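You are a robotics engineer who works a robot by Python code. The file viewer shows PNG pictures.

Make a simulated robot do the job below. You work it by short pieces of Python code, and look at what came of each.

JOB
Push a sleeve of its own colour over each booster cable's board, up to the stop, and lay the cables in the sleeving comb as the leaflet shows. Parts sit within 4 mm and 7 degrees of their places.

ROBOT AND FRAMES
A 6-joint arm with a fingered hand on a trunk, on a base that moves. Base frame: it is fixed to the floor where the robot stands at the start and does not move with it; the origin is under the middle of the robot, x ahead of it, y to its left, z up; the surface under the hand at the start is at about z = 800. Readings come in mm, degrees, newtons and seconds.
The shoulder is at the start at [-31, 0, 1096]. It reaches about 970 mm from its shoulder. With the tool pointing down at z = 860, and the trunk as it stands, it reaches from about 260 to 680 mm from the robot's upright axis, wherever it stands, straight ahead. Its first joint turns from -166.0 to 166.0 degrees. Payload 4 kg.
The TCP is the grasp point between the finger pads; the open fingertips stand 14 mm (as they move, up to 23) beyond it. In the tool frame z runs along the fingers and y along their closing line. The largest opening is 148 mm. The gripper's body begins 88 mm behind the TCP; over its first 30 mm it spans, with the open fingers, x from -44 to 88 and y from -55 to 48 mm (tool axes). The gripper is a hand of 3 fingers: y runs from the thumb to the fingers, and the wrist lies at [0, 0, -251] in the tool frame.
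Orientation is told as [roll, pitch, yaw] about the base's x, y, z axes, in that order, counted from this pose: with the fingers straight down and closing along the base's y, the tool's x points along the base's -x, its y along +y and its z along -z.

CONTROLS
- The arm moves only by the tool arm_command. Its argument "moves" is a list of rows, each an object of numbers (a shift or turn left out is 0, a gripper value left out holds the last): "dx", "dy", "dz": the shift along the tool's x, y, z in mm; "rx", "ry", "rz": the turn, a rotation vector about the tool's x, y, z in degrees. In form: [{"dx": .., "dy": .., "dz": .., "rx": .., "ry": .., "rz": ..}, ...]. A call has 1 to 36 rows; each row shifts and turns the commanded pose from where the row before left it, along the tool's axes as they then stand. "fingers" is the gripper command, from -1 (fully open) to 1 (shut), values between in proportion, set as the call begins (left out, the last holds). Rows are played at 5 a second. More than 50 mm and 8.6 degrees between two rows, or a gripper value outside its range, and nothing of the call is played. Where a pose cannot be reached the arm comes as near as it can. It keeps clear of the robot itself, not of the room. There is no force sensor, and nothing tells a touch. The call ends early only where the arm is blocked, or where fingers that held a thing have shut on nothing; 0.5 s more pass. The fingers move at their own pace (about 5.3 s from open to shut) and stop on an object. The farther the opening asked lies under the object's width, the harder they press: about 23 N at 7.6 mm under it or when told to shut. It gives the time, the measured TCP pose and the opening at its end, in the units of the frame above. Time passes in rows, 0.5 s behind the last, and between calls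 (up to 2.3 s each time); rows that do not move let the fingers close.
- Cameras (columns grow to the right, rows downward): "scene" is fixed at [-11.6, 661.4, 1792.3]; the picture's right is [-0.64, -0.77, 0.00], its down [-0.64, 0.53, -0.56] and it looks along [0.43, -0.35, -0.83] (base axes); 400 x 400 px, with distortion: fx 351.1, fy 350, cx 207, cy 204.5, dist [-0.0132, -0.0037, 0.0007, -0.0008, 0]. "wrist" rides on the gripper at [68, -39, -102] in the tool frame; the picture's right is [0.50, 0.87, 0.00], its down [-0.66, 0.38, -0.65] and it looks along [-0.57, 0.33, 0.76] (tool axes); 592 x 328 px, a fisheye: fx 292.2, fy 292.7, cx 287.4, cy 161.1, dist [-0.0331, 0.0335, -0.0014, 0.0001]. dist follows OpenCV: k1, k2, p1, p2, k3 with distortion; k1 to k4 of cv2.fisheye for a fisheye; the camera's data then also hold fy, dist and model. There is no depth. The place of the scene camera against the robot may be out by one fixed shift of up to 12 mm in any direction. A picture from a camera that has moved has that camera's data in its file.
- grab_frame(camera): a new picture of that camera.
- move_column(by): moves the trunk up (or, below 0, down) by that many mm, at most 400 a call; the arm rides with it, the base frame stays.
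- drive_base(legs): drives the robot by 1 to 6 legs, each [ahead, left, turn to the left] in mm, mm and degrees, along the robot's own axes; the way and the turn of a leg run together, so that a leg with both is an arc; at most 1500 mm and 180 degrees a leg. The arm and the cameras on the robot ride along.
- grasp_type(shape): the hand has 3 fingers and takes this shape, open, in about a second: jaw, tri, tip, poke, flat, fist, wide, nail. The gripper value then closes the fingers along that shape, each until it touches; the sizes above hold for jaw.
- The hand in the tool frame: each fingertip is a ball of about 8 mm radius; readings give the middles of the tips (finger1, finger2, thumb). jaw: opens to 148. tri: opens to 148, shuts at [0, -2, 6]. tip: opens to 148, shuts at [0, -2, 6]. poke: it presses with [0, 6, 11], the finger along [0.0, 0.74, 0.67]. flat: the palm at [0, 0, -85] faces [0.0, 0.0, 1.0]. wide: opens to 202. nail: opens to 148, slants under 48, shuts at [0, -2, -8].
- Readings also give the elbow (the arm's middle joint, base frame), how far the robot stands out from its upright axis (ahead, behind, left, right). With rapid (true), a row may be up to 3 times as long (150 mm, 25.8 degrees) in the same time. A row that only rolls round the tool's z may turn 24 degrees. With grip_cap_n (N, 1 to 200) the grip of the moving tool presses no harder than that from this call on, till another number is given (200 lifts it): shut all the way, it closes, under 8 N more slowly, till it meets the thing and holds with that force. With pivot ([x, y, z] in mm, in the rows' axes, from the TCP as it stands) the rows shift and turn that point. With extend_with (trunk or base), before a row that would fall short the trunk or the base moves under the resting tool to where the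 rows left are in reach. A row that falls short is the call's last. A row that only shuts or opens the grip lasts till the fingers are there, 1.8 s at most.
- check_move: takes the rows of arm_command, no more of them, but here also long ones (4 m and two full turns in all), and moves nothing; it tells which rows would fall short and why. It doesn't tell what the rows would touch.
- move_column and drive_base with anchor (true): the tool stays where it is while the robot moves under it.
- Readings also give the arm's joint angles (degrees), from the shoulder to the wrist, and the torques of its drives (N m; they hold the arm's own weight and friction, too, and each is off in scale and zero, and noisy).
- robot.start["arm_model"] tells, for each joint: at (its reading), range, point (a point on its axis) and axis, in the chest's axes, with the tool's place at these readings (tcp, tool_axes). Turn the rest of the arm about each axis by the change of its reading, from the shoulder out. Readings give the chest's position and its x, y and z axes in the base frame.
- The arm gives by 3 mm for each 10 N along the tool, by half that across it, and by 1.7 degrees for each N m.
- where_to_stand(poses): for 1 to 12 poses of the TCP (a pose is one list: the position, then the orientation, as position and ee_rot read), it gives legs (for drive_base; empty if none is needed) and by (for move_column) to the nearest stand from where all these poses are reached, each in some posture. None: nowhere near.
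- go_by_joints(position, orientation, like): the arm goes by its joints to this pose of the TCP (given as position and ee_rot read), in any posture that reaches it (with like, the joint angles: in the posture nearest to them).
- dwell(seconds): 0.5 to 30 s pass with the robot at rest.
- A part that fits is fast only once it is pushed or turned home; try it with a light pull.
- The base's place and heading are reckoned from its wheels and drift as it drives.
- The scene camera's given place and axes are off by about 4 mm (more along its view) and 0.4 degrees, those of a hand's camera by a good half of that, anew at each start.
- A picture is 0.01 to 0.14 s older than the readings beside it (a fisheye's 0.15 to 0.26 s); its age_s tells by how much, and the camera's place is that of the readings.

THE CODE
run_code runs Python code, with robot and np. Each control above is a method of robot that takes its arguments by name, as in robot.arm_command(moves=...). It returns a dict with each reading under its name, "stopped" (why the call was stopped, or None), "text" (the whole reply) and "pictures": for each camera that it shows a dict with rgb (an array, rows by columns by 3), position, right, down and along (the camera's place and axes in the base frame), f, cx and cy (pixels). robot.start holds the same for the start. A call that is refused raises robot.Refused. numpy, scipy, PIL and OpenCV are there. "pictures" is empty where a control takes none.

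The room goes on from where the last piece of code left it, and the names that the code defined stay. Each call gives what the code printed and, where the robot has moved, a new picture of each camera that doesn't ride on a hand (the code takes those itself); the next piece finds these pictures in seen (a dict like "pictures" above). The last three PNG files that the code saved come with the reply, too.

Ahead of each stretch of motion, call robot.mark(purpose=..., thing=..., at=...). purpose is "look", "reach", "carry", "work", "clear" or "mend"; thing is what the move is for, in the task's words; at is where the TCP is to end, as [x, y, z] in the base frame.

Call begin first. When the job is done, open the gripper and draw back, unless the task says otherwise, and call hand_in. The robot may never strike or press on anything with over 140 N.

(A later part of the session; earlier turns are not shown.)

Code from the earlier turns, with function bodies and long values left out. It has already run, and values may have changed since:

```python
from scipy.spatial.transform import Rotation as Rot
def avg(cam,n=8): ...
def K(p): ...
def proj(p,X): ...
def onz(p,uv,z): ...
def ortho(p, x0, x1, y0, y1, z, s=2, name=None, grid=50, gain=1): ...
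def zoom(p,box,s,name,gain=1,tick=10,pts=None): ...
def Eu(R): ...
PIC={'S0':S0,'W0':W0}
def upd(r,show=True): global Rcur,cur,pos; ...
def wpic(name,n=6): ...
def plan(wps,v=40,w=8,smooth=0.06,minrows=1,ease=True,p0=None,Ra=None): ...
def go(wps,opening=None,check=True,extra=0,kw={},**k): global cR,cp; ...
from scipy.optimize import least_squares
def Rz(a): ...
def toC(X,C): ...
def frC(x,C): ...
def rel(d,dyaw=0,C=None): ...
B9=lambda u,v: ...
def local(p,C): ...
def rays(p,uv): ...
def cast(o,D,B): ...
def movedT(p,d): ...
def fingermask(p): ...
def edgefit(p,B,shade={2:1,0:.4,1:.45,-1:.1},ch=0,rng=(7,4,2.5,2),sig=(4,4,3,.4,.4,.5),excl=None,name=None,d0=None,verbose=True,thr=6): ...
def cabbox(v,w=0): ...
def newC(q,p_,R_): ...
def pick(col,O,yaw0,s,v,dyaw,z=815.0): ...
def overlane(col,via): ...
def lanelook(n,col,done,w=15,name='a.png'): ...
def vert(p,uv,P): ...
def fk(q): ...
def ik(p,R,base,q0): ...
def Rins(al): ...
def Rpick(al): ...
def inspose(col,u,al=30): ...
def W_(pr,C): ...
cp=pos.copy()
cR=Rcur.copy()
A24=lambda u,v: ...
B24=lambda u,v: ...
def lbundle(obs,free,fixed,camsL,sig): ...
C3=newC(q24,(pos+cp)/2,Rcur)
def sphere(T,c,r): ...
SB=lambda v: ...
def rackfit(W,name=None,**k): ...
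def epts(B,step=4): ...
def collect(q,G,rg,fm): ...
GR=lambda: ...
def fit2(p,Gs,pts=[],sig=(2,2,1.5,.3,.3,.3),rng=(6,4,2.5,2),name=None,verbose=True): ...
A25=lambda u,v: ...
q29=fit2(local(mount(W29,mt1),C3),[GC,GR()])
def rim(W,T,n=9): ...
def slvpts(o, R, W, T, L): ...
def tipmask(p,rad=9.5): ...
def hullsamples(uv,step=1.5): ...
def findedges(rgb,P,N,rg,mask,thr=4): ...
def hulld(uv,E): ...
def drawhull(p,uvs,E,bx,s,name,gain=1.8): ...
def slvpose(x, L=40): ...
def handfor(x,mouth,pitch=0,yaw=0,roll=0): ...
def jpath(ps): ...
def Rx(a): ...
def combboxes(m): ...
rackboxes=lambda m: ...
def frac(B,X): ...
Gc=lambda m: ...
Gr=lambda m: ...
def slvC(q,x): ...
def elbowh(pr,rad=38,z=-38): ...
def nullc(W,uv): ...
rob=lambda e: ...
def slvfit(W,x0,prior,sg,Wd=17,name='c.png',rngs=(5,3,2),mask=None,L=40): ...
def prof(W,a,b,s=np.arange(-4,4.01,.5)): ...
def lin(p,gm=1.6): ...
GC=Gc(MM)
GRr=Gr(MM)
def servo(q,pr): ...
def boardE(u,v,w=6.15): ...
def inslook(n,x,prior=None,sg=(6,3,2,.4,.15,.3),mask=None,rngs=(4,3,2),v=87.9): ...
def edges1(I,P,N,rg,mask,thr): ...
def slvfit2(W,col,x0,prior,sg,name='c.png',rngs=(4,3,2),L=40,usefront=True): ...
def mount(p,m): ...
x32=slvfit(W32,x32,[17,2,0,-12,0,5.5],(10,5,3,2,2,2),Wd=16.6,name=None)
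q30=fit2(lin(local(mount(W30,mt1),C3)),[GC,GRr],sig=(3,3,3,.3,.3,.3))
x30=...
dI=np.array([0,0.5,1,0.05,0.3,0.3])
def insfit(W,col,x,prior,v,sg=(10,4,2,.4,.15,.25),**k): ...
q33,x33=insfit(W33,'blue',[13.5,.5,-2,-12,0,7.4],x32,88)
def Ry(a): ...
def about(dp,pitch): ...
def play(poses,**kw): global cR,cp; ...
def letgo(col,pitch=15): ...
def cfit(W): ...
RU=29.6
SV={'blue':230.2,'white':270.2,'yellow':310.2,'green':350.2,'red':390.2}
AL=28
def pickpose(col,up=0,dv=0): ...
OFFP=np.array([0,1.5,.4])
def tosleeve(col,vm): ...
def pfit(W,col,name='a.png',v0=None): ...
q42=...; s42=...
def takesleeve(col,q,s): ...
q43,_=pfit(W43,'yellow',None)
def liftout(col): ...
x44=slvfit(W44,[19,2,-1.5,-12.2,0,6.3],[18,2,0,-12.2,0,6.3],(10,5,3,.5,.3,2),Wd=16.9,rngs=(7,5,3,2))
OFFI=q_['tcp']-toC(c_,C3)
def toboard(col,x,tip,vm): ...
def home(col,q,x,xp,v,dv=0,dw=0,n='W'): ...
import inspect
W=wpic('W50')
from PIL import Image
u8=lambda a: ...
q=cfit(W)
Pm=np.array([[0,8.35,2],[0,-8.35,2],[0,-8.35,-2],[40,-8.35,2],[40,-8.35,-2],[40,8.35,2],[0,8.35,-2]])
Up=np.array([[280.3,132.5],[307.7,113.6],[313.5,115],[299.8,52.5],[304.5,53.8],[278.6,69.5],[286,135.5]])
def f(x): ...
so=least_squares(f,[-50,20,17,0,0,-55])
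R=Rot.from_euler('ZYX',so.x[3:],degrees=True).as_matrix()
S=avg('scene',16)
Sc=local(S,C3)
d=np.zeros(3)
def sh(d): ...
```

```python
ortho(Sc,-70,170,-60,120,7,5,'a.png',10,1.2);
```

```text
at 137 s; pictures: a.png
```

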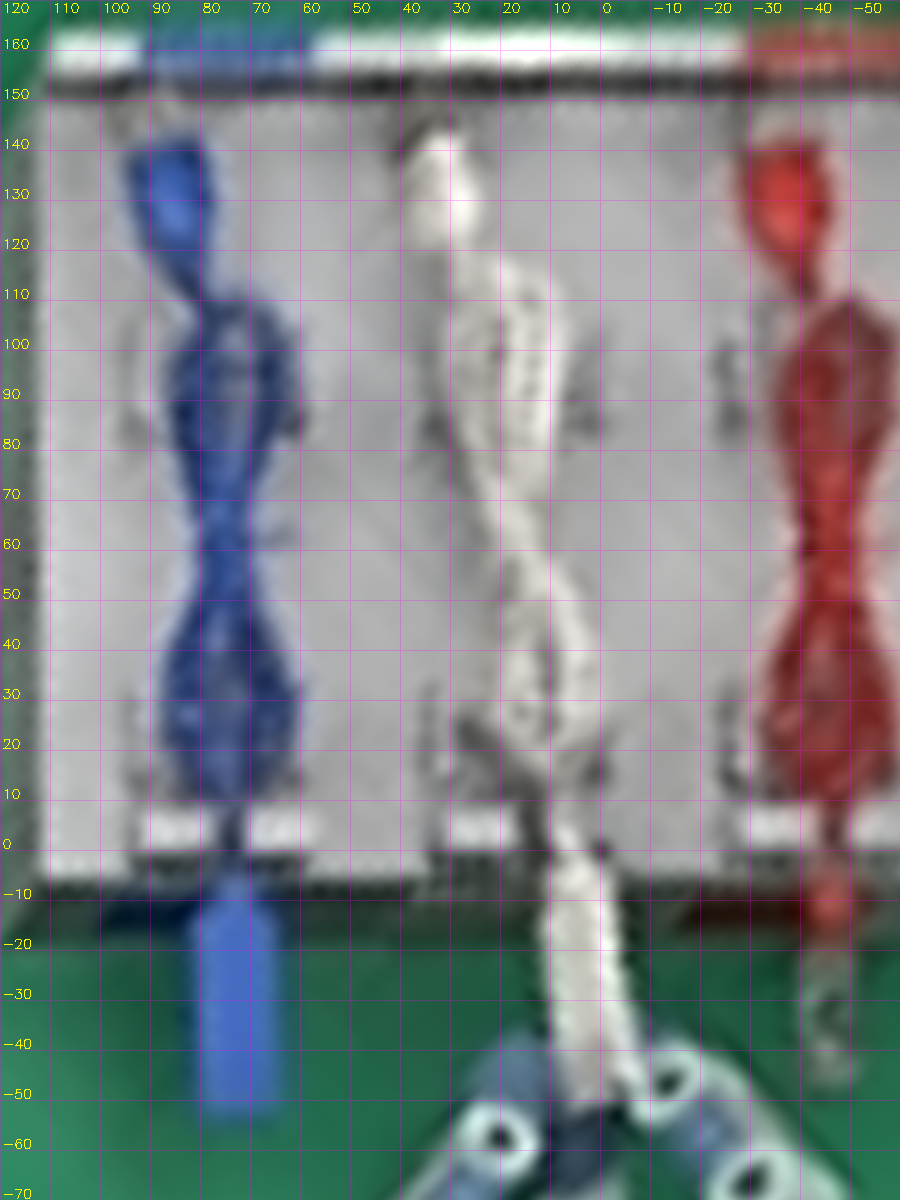

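```python
def turnabout(q,P0,P1,roll,pitch):
    Rd=Rx(roll);Rd=Ry(pitch)@Rd
    return (np.array(P1,float)+Rd@(q['tcp']-np.array(P0,float)),Rd@q['R'])
q50=q
prs=[turnabout(q,[-45,19.3,15],np.array([-45,19.3,15])+t*np.array([0,9,-.7]),35*t,9*min(1,1.5*t)) for t in (1/3,2/3,1)]
print([elbowh(p).round(1) for p in prs],prs[-1][0])
wps=[servo(q,p) for p in prs]
Q=jpath(plan(wps,v=3,w=5));print(Q[[0,-1]].round(0))
robot.mark(purpose='mend',thing='white booster cable',at=[float(a) for a in wps[-1][0]])
r=go(wps,v=3,w=5,extra=3)
W=wpic('W51');q=cfit(W)
zoom(W,(170,0,420,170),5.5,'a.png');print(cur['fingertips'])
S=avg('scene',16);ortho(local(S,C3),-70,170,-60,120,7,5,'b.png',10,1.2);
```

```text
[np.float64(16.6), np.float64(19.9), np.float64(20.2)] [-53.32409659  32.73968522   7.11130238]
[[ 56.  56. 120. 115.  83. -81.]
 [ 57.  52. 118. 105.  75. -39.]]
{'stopped': None, 't': 139.8, 'position': [382.3, 363.7, 842.0], 'ee_rot': [-61.3, 42.5, 126.5], 'gripper_width': 0.0, 'fingertips': [[6.4, 3.4, 7.5], [-4.9, 2.7, 5.9], [0.5, -8.3, 6.1]], 'joint angles': [56.8, 52.0, 0.0, 118.1, 104.8, 75.2, -39.1], 'joint torques': [2.94, -12.89, 0.65, -1.97, 0.26, 1.16, -0.18], 'robot x, y, heading': [-15.7, 647.9, -0.4]}
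rows 12 err [-0.4 -0.5  1. ] [ 0.2  0.1 -0.3]
fit n [129] mad 0.15 d [-0.51 -0.34 -1.61 -0.02 -0.15  0.31] tcp [-53.11  32.57   6.59] rot [-61.14  42.4  118.83] sd [0.2  0.22 0.33 0.07 0.21 0.11]
[[6.4, 3.4, 7.5], [-4.9, 2.7, 5.9], [0.5, -8.3, 6.1]]
at 140 s; pictures: scene, a.png, b.png
```

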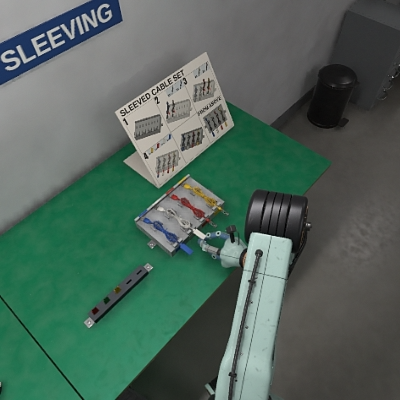

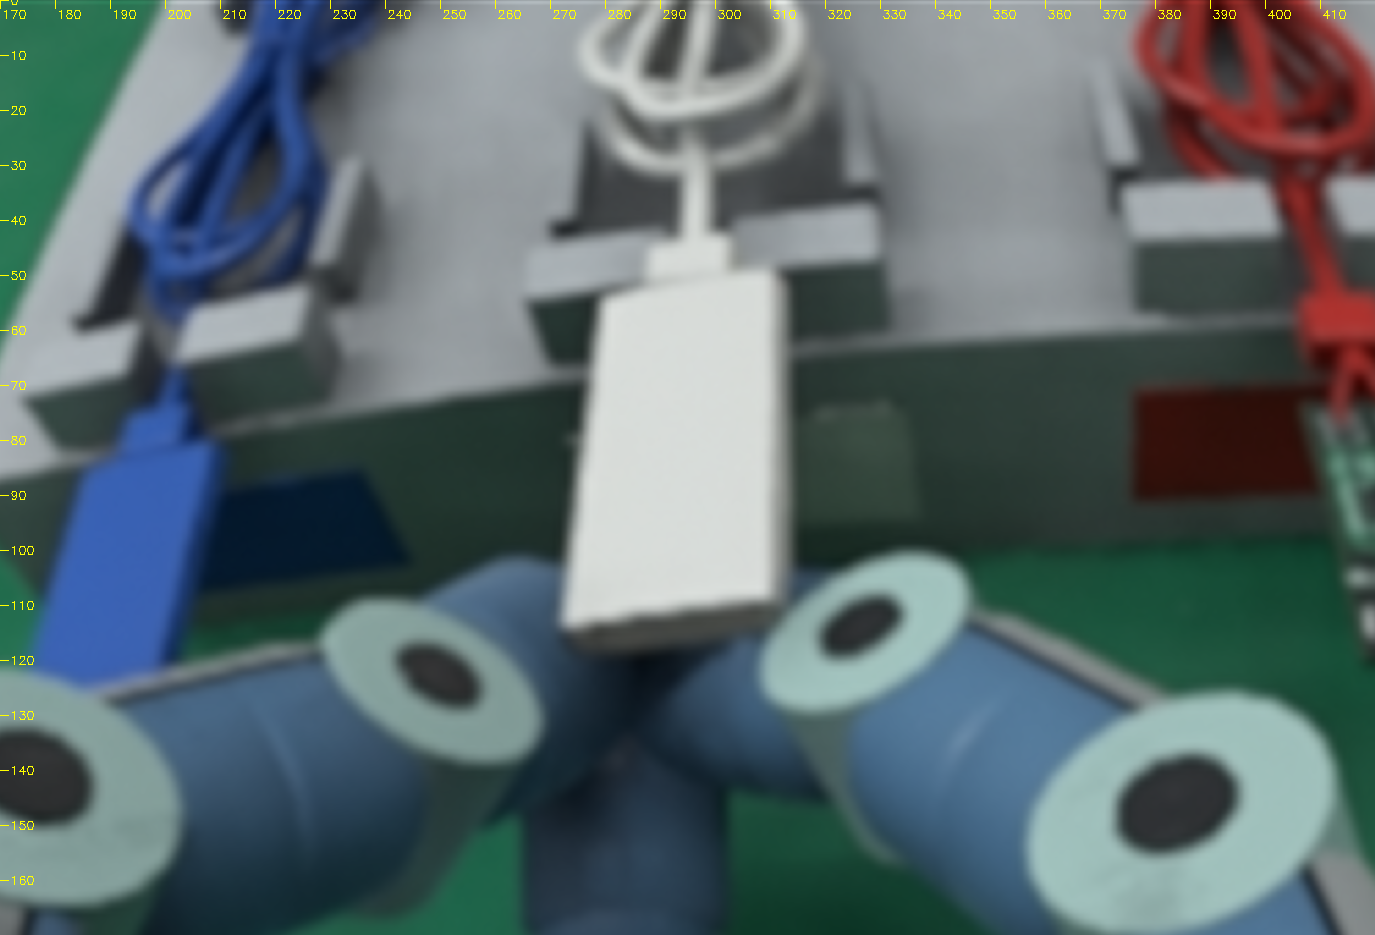

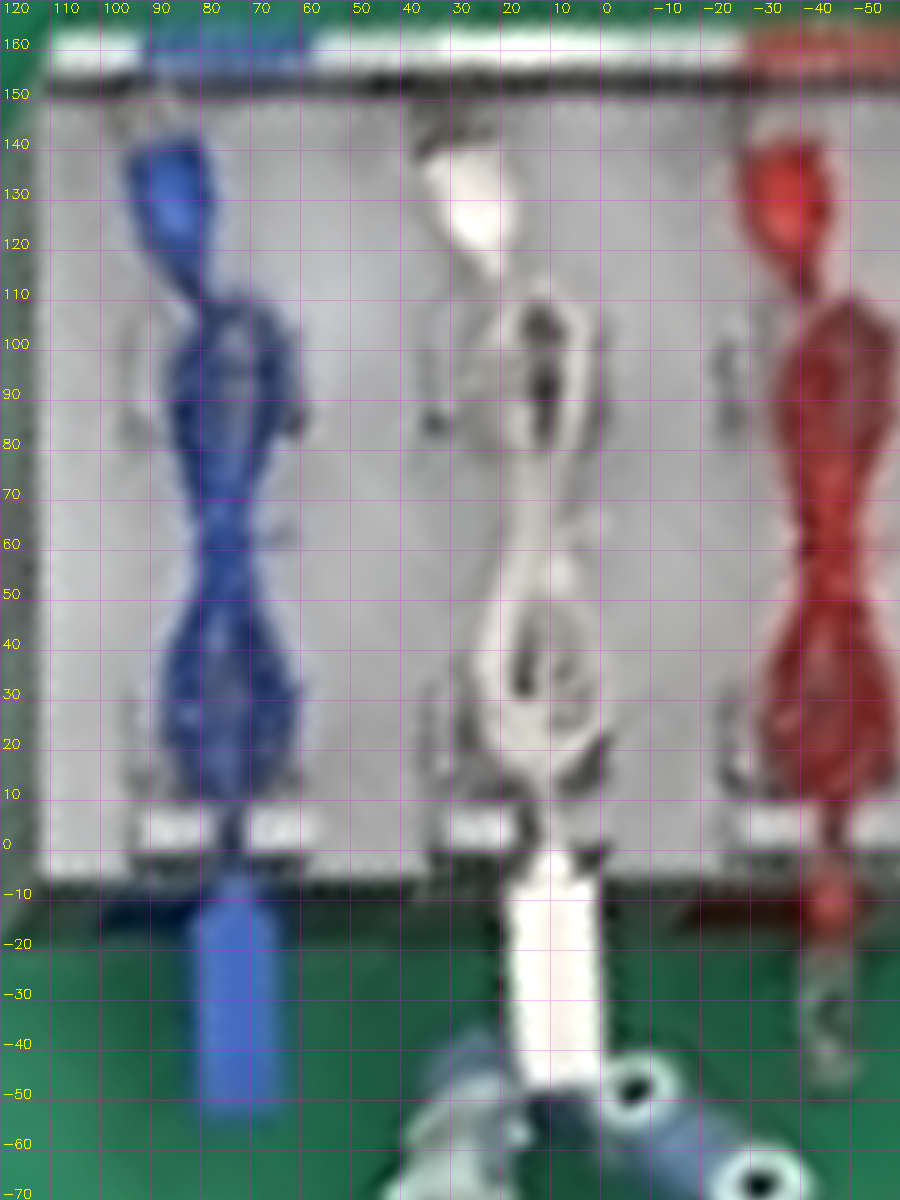

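```python
Pm=np.array([[0,8.35,2],[0,-8.35,2],[0,-8.35,-2],[40,-8.35,2],[40,8.35,2],[0,8.35,-2]])
Up=np.array([[272,114.3],[311,108.3],[313.8,114.8],[311.2,48.7],[279.3,53.7],[275,120]])
so=least_squares(f,[-50,28,19,0,0,-5]);print(so.x.round(1),f(so.x).round(1))
R=Rot.from_euler('ZYX',so.x[3:],degrees=True).as_matrix()
for L in (0,40,55,75,150):print(L,(so.x[:3]+R[:,0]*L).round(1))
for t,n in zip(cur['fingertips'],('f1','f2','th')):print(n,(q['tcp']+q['R']@np.array(t)).round(1))
print(q['position'],[onz(q,(296.5,38),z).round(1) for z in(13,15,17)])
```

```text
[-47.   28.8  17.1   0.7   3.2  -3.6] [ 0.  -0.2  0.3  0.3 -0.4 -0.1  0.2 -0.4 -0.2  0.4  0.  -0.1]
0 [-47.   28.8  17.1]
40 [-7.  29.3 14.9]
55 [ 7.9 29.5 14.1]
75 [27.9 29.7 13. ]
150 [102.8  30.7   8.8]
f1 [-44.4  26.9   6. ]
f2 [-49.8  34.5  -0.6]
th [-46.2  39.3  10.1]
[-118.64173502    5.45679195  112.14140771] [array([ 8.8, 30. , 13. ]), array([ 6.3, 29.5, 15. ]), array([ 3.7, 29. , 17. ])]
at 140 s; pictures: none, as the robot has not moved
```

```python
q51=q
P0=np.array([-46,29,15.])
prs=[turnabout(q,P0,P0+np.array(d),0,p) for d,p in (([-.7,.9,-2],3),([-1.5,1.1,-7],8),([-2,1.1,-14],14))]
print([elbowh(p).round(1) for p in prs],prs[-1][0])
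wps=[servo(q,p) for p in prs]
robot.mark(purpose='mend',thing='white booster cable',at=[float(a) for a in wps[-1][0]])
r=go(wps,v=3,w=3,extra=2)
W=wpic('W52');q=cfit(W)
zoom(W,(150,0,460,190),5,'a.png');print(cur['fingertips'])
S=avg('scene',16);ortho(local(S,C3),-70,170,-60,120,7,5,'b.png',10,1.2);
ortho(q,-60,30,-110,110,6.95,7,'c.png',10,1.2);
```

```text
[np.float64(20.7), np.float64(20.8), np.float64(20.2)] [-56.93746929  33.67014337  -5.4377421 ]
{'stopped': None, 't': 141.5, 'position': [379.1, 364.3, 829.1], 'ee_rot': [-46.5, 35.1, 135.8], 'gripper_width': 0.0, 'fingertips': [[6.4, 3.4, 7.5], [-5.5, 1.8, 5.8], [0.5, -8.3, 6.1]], 'joint angles': [54.6, 45.6, 0.0, 119.2, 101.4, 60.3, -30.6], 'joint torques': [2.58, -12.62, 0.51, -2.57, 0.35, 0.94, -0.18], 'robot x, y, heading': [-15.7, 647.9, -0.4]}
rows 8 err [ 0.3 -0.4  0.1] [ 0.1 -0.3 -0.3]
fit n [92] mad 0.24 d [-0.65 -1.34  0.21  0.   -0.21  0.26] tcp [-56.33  32.64  -4.49] rot [-46.45  35.01 128.  ] sd [0.2  0.22 0.46 0.1  0.36 0.11]
[[6.4, 3.4, 7.5], [-5.5, 1.8, 5.8], [0.5, -8.3, 6.1]]
at 142 s; pictures: scene, a.png, b.png, c.png
```

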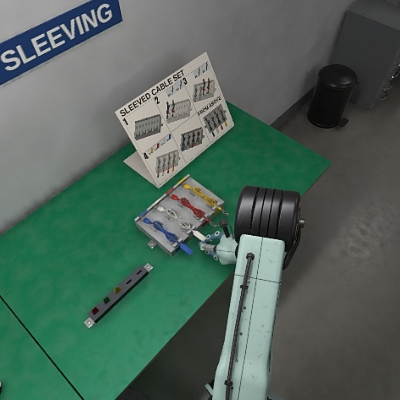

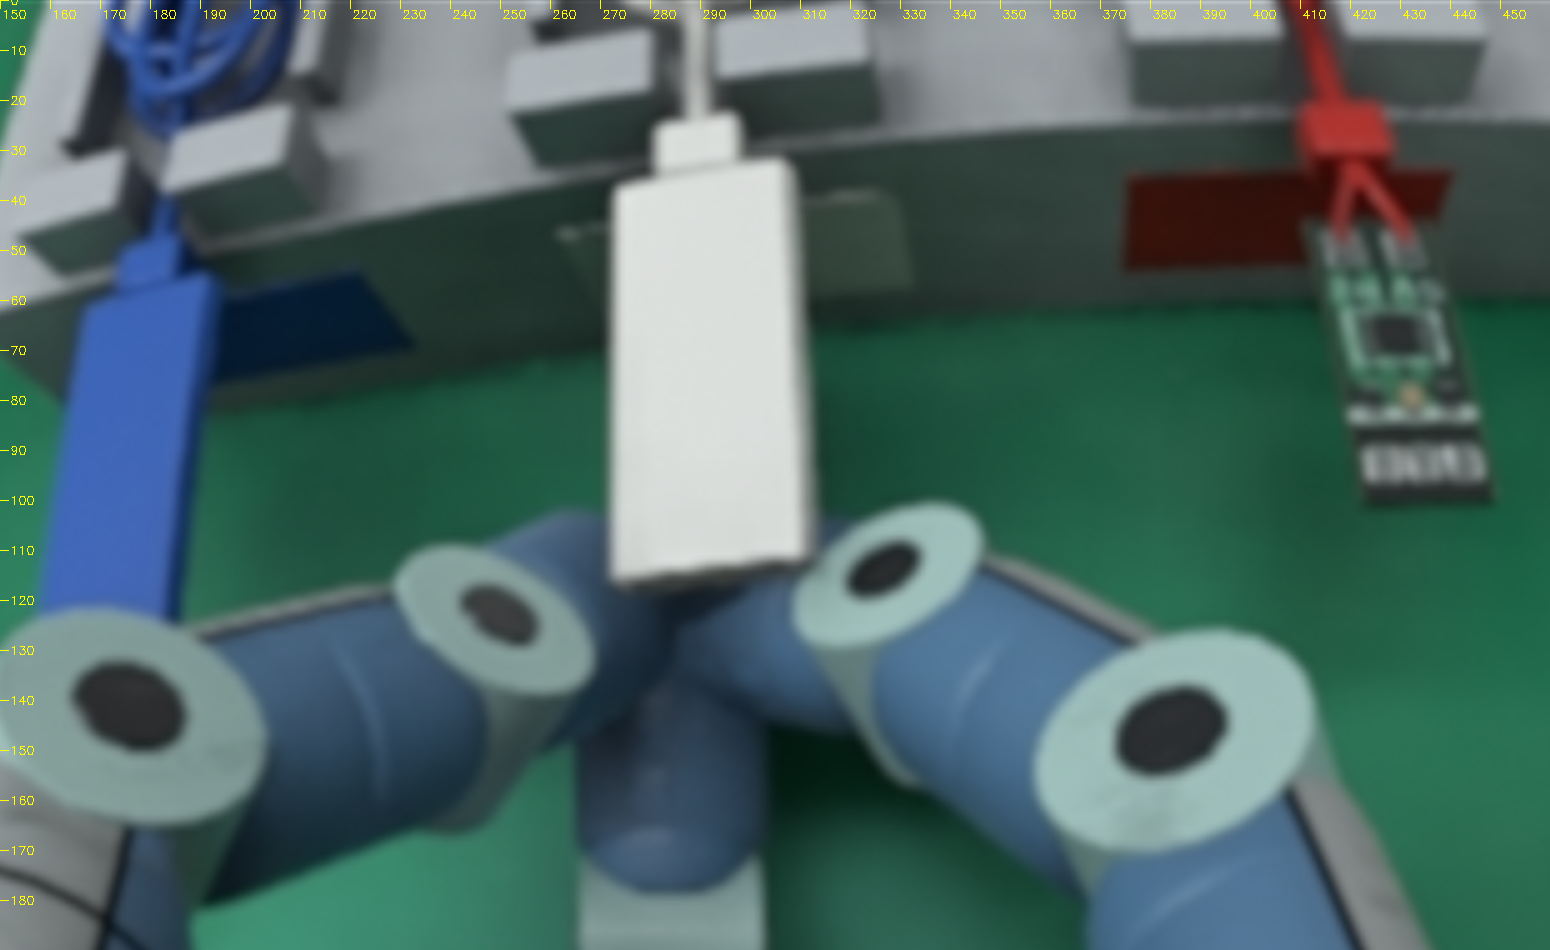

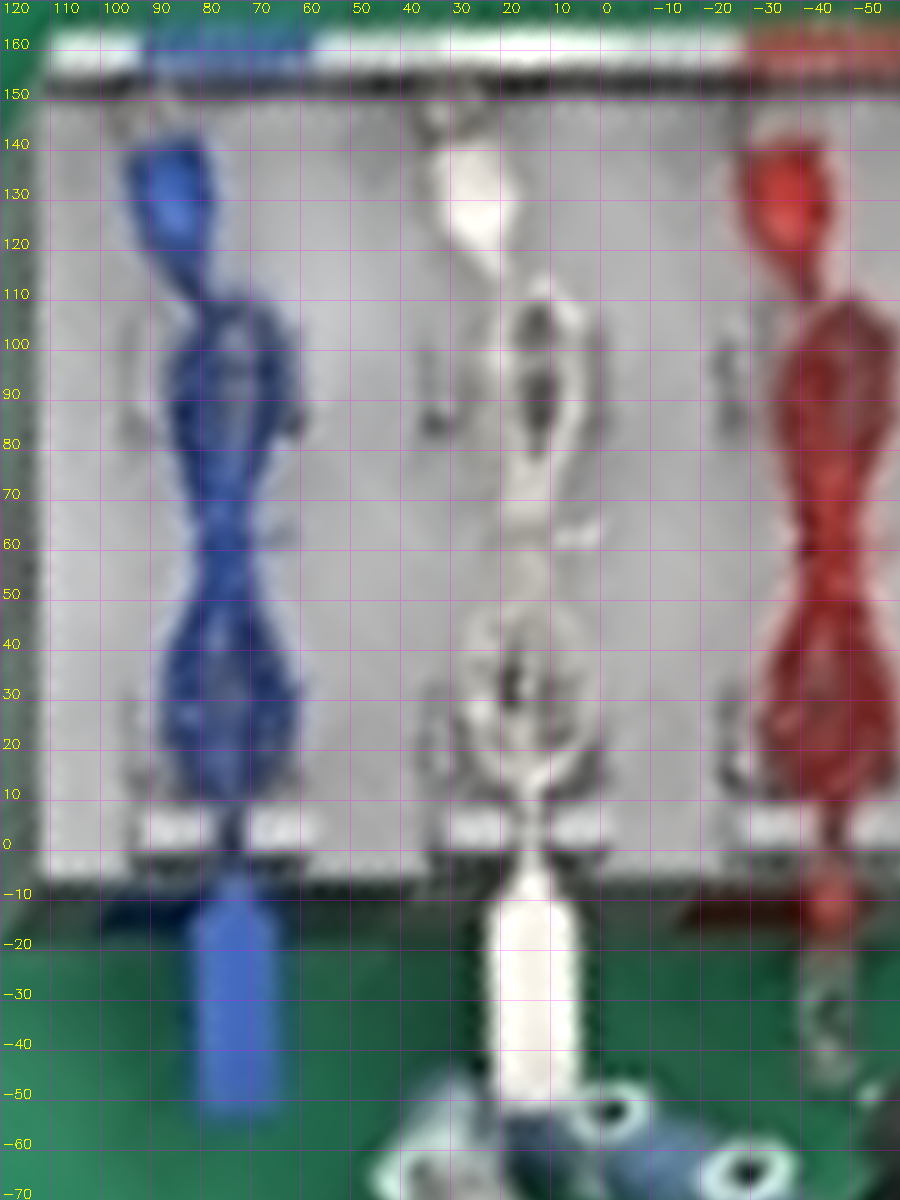

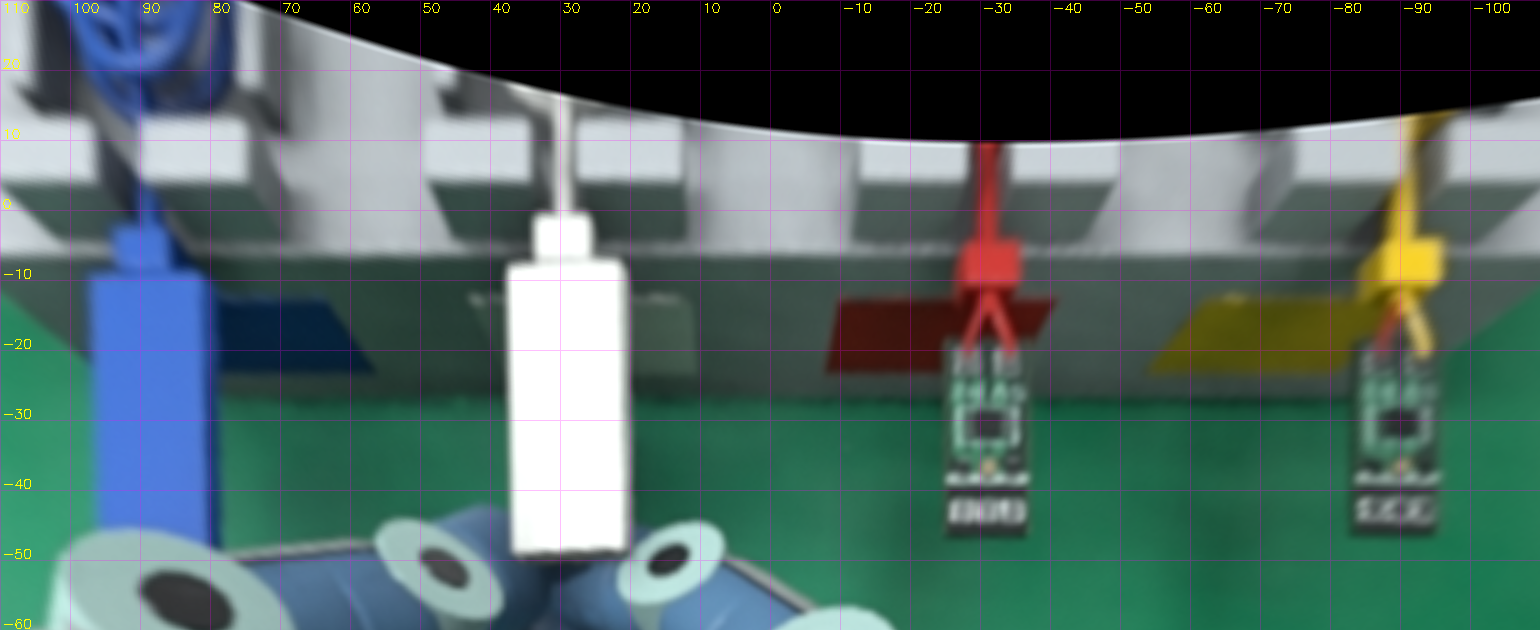

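```python
q52=q
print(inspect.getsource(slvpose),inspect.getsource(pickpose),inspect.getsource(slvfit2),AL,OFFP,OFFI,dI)
for n in (34,35,36,37,38,39,40,45,46,47,48):
    q_=globals()['q%d'%n];x_=globals()['x%d'%n];print(n,x_.round(1),'tcp',q_['tcp'].round(1),q_['tips'],'pinch w',(q_['tcp']+q_['R']@[0,-12,6]).round(1),end=' ');slvC(q_,x_)
print(PIC['W49a']['tips'])
Image.fromarray(np.hstack([zoom(PIC[n],(235,40,325,170),4.5,None) for n in('W45','W47','W48','W49a')])).save('a.png')
Image.fromarray(np.hstack([zoom(PIC[n],(235,40,325,170),4.5,None,1.5) for n in('W35','W38','W39','W40')])).save('b.png')
```

```text
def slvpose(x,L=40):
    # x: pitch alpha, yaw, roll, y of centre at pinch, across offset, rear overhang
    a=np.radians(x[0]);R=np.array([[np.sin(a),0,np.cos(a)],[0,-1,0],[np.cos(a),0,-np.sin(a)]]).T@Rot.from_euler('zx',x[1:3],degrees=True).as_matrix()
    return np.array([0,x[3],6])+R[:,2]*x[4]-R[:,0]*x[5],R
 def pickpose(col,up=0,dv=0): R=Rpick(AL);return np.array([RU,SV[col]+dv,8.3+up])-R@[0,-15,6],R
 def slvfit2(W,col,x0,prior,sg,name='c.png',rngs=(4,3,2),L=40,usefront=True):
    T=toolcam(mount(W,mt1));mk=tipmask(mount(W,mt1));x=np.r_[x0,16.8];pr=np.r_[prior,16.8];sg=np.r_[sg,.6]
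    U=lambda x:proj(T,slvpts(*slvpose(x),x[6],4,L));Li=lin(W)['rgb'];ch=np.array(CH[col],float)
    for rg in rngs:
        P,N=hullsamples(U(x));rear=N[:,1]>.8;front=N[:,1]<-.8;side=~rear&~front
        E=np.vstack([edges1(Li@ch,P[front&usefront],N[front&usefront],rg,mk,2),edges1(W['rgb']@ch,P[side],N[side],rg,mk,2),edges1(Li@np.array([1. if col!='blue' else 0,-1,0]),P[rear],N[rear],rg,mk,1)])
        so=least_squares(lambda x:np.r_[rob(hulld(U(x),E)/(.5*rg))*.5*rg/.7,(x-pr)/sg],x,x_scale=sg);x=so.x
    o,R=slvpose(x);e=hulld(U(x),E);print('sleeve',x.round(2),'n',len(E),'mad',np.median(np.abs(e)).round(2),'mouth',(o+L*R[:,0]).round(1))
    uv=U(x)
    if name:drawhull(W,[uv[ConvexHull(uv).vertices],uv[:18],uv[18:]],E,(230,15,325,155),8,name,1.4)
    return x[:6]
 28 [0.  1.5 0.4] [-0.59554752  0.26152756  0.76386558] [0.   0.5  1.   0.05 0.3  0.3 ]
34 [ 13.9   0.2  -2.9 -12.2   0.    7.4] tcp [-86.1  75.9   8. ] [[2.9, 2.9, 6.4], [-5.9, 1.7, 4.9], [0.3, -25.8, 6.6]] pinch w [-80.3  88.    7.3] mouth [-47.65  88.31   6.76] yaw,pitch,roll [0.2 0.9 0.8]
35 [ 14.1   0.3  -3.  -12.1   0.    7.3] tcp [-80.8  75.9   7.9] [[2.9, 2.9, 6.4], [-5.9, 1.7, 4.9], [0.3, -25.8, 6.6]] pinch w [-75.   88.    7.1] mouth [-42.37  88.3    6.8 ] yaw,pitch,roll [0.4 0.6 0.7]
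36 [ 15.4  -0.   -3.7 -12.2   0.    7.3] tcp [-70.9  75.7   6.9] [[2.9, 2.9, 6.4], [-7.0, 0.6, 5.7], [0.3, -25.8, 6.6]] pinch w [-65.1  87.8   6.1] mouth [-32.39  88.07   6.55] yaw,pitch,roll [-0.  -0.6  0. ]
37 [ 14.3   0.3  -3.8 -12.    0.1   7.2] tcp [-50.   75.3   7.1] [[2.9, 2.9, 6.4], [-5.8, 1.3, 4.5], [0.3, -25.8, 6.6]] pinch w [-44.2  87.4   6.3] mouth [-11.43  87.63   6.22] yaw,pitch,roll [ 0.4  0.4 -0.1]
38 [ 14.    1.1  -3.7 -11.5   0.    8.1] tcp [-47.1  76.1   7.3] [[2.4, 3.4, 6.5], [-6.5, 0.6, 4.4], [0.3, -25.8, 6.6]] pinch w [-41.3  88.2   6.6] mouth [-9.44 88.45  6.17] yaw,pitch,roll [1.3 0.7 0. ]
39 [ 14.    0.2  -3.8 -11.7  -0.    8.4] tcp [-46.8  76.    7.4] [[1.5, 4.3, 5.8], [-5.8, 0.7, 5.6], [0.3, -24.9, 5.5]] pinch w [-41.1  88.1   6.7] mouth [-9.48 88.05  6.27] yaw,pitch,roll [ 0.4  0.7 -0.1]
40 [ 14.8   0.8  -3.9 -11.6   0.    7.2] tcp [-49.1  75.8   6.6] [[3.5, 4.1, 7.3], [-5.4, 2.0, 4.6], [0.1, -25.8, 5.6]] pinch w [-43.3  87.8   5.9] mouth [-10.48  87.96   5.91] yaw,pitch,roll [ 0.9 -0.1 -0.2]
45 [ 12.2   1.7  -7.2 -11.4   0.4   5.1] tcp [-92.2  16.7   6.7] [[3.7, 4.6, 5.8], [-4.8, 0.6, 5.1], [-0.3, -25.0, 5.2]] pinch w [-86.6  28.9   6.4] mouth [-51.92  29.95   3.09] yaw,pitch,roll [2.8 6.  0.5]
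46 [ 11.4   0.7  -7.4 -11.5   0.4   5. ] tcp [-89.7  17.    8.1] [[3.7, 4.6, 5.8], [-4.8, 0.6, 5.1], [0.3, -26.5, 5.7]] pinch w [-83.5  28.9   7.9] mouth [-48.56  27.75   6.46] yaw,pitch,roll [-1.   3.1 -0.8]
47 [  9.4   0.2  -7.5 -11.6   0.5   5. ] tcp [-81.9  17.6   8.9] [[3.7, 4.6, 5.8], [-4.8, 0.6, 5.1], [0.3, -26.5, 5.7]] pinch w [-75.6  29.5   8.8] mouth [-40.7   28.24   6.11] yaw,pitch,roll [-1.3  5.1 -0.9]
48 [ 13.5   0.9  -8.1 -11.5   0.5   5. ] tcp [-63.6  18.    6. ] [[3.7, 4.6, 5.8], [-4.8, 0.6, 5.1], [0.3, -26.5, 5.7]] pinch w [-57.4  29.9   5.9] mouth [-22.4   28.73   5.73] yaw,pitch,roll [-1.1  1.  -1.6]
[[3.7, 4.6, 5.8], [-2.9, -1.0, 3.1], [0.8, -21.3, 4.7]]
at 142 s; pictures: a.png, b.png
```

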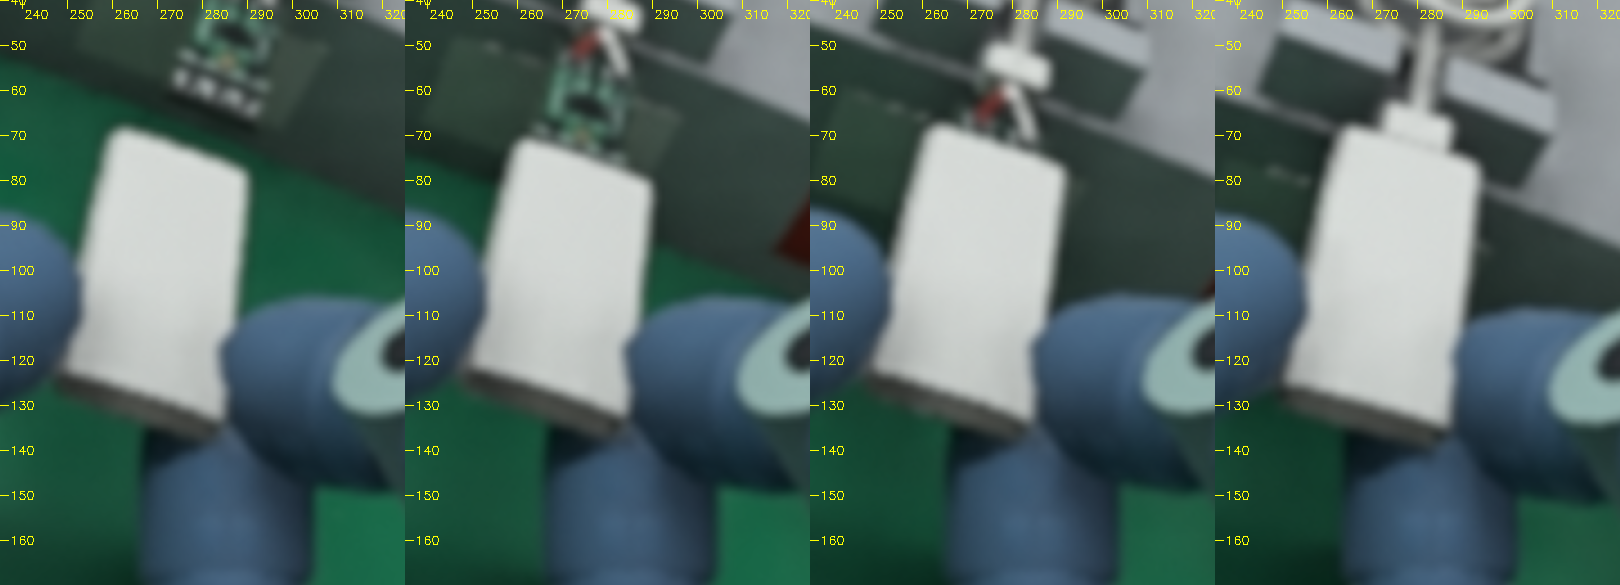

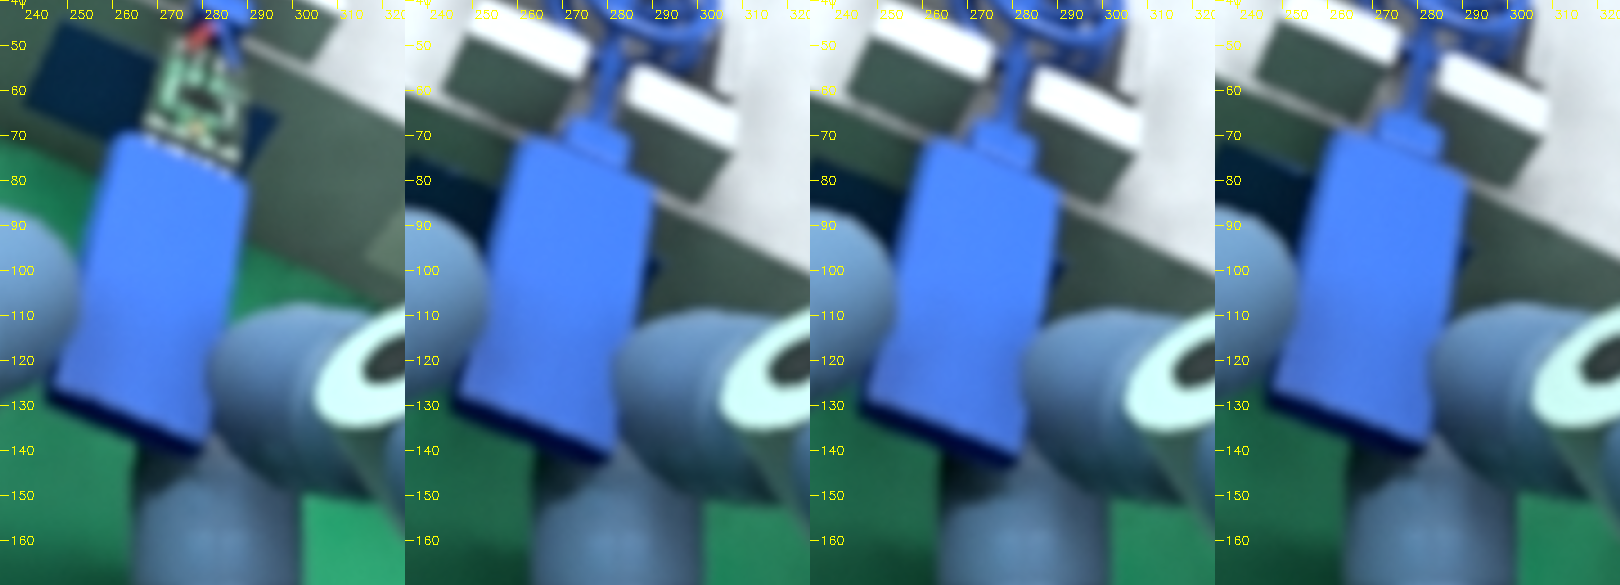

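```python
print(x30.round(1),x32.round(1),x33.round(1),x44.round(1))
for n,q_ in(('29',q29),('30',q30),('42',q42),('43',q43)):
    print(n,q_['tcp'].round(2),Eu(q_['R']).round(1),q_['tips'],'pinch',(q_['tcp']+q_['R']@[0,-12,6]).round(2),RU)
for n in ('W30','W31','W32','W33','W43','W44','W45'):print(n,PIC[n]['tips'])
Image.fromarray(np.hstack([zoom(PIC[n],(235,40,325,170),4,None,1.5) for n in('W30','W32','W43','W44')])).save('a.png')
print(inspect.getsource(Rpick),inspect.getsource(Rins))
```

```text
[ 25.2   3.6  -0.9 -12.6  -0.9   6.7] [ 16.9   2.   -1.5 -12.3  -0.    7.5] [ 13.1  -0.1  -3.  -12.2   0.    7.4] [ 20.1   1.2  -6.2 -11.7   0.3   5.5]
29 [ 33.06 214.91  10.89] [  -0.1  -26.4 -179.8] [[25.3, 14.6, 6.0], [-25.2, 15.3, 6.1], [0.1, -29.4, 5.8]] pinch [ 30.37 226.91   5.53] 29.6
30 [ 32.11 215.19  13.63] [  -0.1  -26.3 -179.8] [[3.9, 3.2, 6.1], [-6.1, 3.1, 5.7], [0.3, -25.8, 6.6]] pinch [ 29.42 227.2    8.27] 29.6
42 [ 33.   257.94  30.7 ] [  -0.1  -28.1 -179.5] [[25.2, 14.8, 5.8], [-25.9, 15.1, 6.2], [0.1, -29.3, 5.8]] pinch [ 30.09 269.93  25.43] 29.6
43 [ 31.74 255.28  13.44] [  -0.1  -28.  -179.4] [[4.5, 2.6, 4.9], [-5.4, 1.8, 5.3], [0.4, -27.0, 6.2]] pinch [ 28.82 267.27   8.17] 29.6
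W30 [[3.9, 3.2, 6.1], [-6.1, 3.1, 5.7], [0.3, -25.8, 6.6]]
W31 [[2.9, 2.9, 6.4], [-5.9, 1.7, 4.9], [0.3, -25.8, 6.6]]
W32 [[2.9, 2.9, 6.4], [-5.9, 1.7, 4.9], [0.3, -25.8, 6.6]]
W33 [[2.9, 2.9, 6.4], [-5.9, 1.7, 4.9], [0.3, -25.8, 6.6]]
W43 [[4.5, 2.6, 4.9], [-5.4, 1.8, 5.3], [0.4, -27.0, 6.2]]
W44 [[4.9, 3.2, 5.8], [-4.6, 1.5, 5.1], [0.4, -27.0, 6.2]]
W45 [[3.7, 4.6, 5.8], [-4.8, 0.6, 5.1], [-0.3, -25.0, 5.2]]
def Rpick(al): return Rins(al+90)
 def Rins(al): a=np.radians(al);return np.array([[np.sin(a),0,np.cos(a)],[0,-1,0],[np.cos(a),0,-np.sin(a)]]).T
at 142 s; pictures: a.png
```

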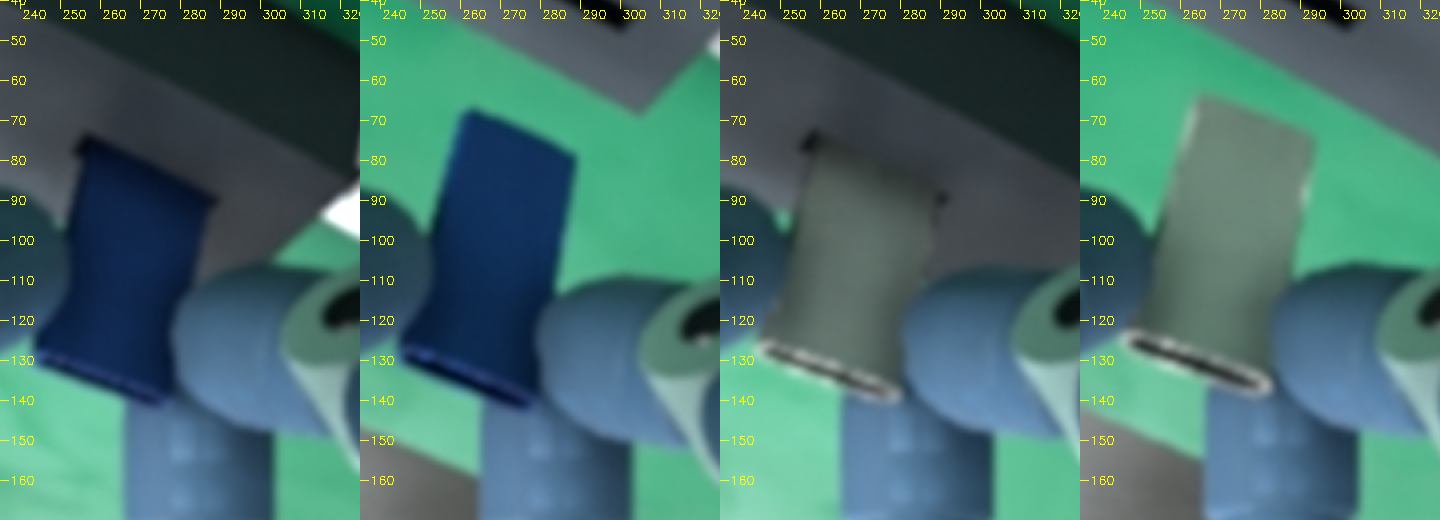

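```python
print(GRr[0],SV)
b=GRr[0][0];hw=b[1]-RU;top=b[5]
for al in (24,25,26,28):
    print(al,[round((pw-top)*np.cos(np.radians(al))-(hw-du)*np.sin(np.radians(al)),1) for pw,du in((5.5,.8),(7,.3),(7.5,.3),(8.2,-.8))])
print(s42)
```

```text
[[ 13.72344857  45.49324996 210.23356952 410.23356952 -34.10310082 -12.6940192 ]] {'blue': 230.2, 'white': 270.2, 'yellow': 310.2, 'green': 350.2, 'red': 390.2}
24 [np.float64(10.5), np.float64(11.6), np.float64(12.1), np.float64(12.3)]
25 [np.float64(10.1), np.float64(11.3), np.float64(11.7), np.float64(11.9)]
26 [np.float64(9.7), np.float64(10.9), np.float64(11.3), np.float64(11.5)]
28 [np.float64(9.0), np.float64(10.1), np.float64(10.5), np.float64(10.6)]
[270.17747123  12.92266241  16.77234022]
at 142 s; pictures: none, as the robot has not moved
```

```python
AL=26
def pickpose(col,up=0,dv=0):
    R=Rz(2)@Rpick(AL);return np.array([RU+.2,SV[col]+dv,7.5+up])-R@[0,-15,6],R
wps=[rel([-1.5,0,-3.5],0,C3),rel([-12,0,-4],0,C3),rel([-24,0,0],0,C3)]
robot.mark(purpose='clear',thing='white booster cable',at=[float(a) for a in wps[-1][0]])
r=go(wps,v=6)
def tosleeve(col,vm,first=None):
    P=lambda **k:W_((pickpose(col,**k)[0]-OFFP,pickpose(col)[1]),C3)
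    robot.mark(purpose='reach',thing=col+' sleeve',at=[float(x) for x in P()[0]])
    c=toC(cp,C3)
    wps=[first or (frC(c+[-3,8,28],C3),Rz(C3[3])@Rx(4)@Rins(40)),(frC([-60,vm,72],C3),Rz(C3[3])@Rx(10)@Rins(68)),P(up=48,dv=3.3),P(up=18,dv=3.3)]
    Q=jpath(plan(wps,v=38,w=8));print('J',np.abs(np.diff(Q,axis=0)).max(0).round(0),Q[:,4].min().round(0))
    return wps
wps=tosleeve('red',200,(frC(toC(cp,C3)+[-3,8,36],C3),Rz(C3[3])@Ry(42)@Rx(22)@Rins(0)))
print(Eu(cR),Eu(wps[0][1]))
```

```text
{'stopped': None, 't': 143.2, 'position': [355.5, 360.7, 827.4], 'ee_rot': [-46.5, 35.2, 135.8], 'gripper_width': 0.0, 'fingertips': [[6.4, 3.4, 7.5], [-5.9, 2.5, 6.6], [0.5, -8.3, 6.1]], 'joint angles': [57.4, 45.6, 0.0, 121.2, 99.6, 61.3, -32.6], 'joint torques': [2.62, -11.89, 0.26, -2.54, 0.28, 0.99, -0.07], 'robot x, y, heading': [-15.7, 647.9, -0.4]}
rows 6 err [ 0.5 -0.5 -1.6] [ 0.  -0.3 -0.3]
J [ 8.  6.  9. 21. 10. 26.] 26.0
[-46.20132684  34.98460165 136.28605247] [-22.58939956  43.55352286 157.26494124]
at 143 s; pictures: scene
```

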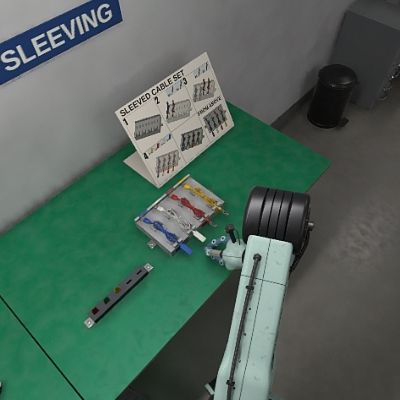

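```python
W=wpic('W53');q=cfit(W);q53=q
ortho(q,-60,20,-110,110,6.95,7,'a.png',10,1.1)
first=wps[0];P=lambda **k:W_((pickpose('red',**k)[0]-OFFP,pickpose('red')[1]),C3)
for vm in (150,200,250):
  for ro in (10,20):
    for al in (60,68,80):
        w_=[first,(frC([-60,vm,72],C3),Rz(C3[3])@Rx(ro)@Rins(al)),P(up=48,dv=3.3),P(up=18,dv=3.3)]
        ps=plan(w_,v=38,w=8);Q=jpath(ps);print(vm,ro,al,len(ps),np.abs(np.diff(Q,axis=0)).max(0).round(0),Q[:,4].min().round(0))
print(Q[[0,-1]].round(0))
```

```text
fit n [24] mad 0.13 d [-0.51 -0.18  2.4  -0.04 -0.07  0.14] tcp [-80.06  33.68  -4.  ] rot [-46.28  35.05 127.98] sd [1.25 1.11 1.28 0.26 0.31 0.3 ]
150 10 60 15 [ 8.  6.  9. 22. 10. 28.] 26.0
150 10 68 15 [ 8.  6.  9. 18. 10. 24.] 30.0
150 10 80 17 [ 7.  5.  7. 17.  7. 17.] 33.0
150 20 60 16 [ 8.  5.  8. 15.  9. 20.] 34.0
150 20 68 16 [ 8.  5.  8. 13.  9. 19.] 39.0
150 20 80 17 [ 7.  5.  7. 14.  7. 14.] 40.0
200 10 60 17 [ 7.  6.  9. 26. 10. 31.] 23.0
200 10 68 16 [ 8.  6.  9. 21. 10. 26.] 26.0
200 10 80 16 [ 7.  6.  8. 18.  9. 19.] 30.0
200 20 60 17 [ 7.  6.  8. 17.  9. 22.] 31.0
200 20 68 16 [ 8.  6.  9. 15.  9. 20.] 36.0
200 20 80 16 [ 8.  5.  8. 14.  8. 16.] 38.0
250 10 60 18 [ 7.  6.  9. 32. 11. 37.] 20.0
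250 10 68 17 [ 7.  6.  9. 24. 11. 29.] 23.0
250 10 80 15 [ 8.  7. 10. 20. 11. 23.] 27.0
250 20 60 18 [ 7.  6.  9. 21. 10. 25.] 28.0
250 20 68 17 [ 7.  6.  9. 18. 10. 22.] 32.0
250 20 80 16 [ 7.  6.  9. 13.  9. 17.] 36.0
[[ 57.  46. 121. 100.  61. -33.]
 [ -8.  41.  86.  -2.  71.  90.]]
at 143 s; pictures: a.png
```

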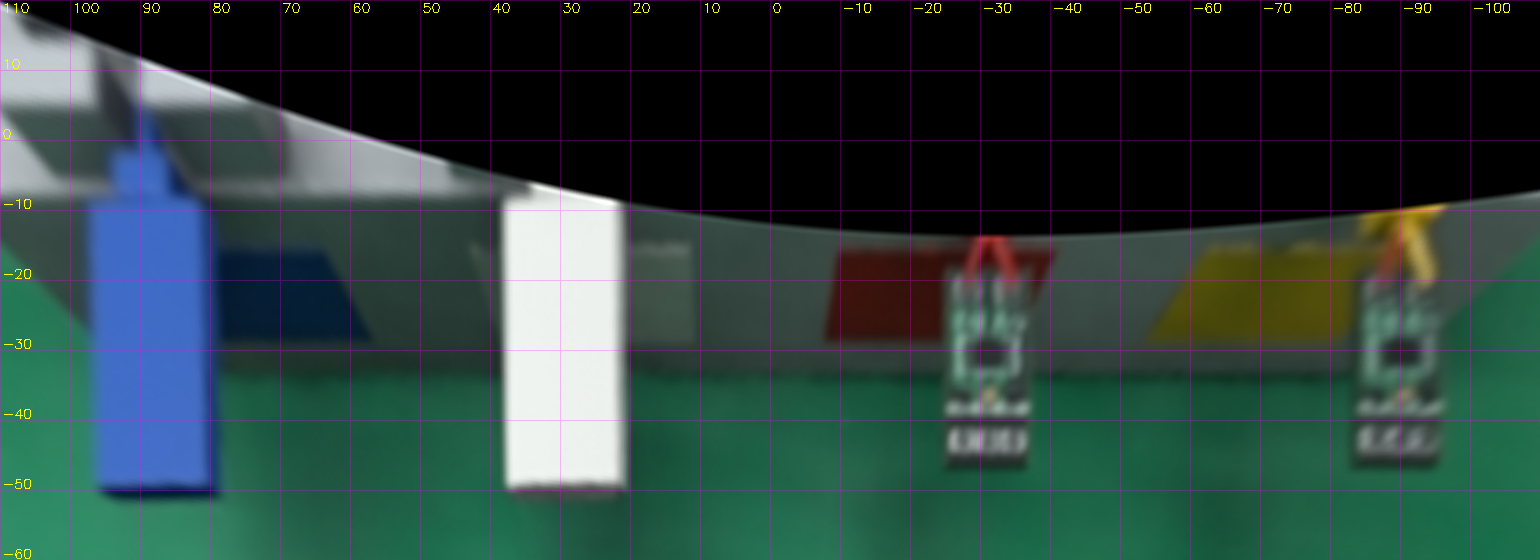

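```python
wps=[first,(frC([-60,170,72],C3),Rz(C3[3])@Rx(17)@Rins(78)),P(up=48,dv=3.3),P(up=18,dv=3.3)]
r=go(wps,v=38,w=8,extra=3,opening=42)
q54,s54=pfit(wpic('W54'),'red')
print(pickpose('red',up=18,dv=3.3)[0])
```

```text
{'stopped': None, 't': 147.1, 'position': [417.4, 716.1, 866.1], 'ee_rot': [-0.1, -25.9, -169.7], 'gripper_width': 42.9, 'fingertips': [[24.9, 13.7, 6.3], [-24.8, 14.4, 5.7], [-0.3, -29.5, 5.6]], 'joint angles': [-9.5, 40.0, 0.0, 87.2, -2.0, 69.9, 89.9], 'joint torques': [-0.23, -14.66, 0.53, -6.24, 0.24, 0.36, -0.18], 'robot x, y, heading': [-15.7, 647.9, -0.4]}
rows 19 err [ 0.7 -1.1  0.8] [ 0.1 -0.1 -0.1]
fit n [43, 54] mad 0.13 d [-1.06  2.5   1.51 -0.06  0.14  0.45] tcp [ 32.48 378.43  32.82] rot [  -0.03  -26.04 -177.67] sd [0.48 0.25 0.51 0.11 0.19 0.14]
sleeve v, top, width [390.61  13.28  16.75]
[ 32.95211707 378.60093119  30.89276428]
at 147 s; pictures: scene, a.png
```

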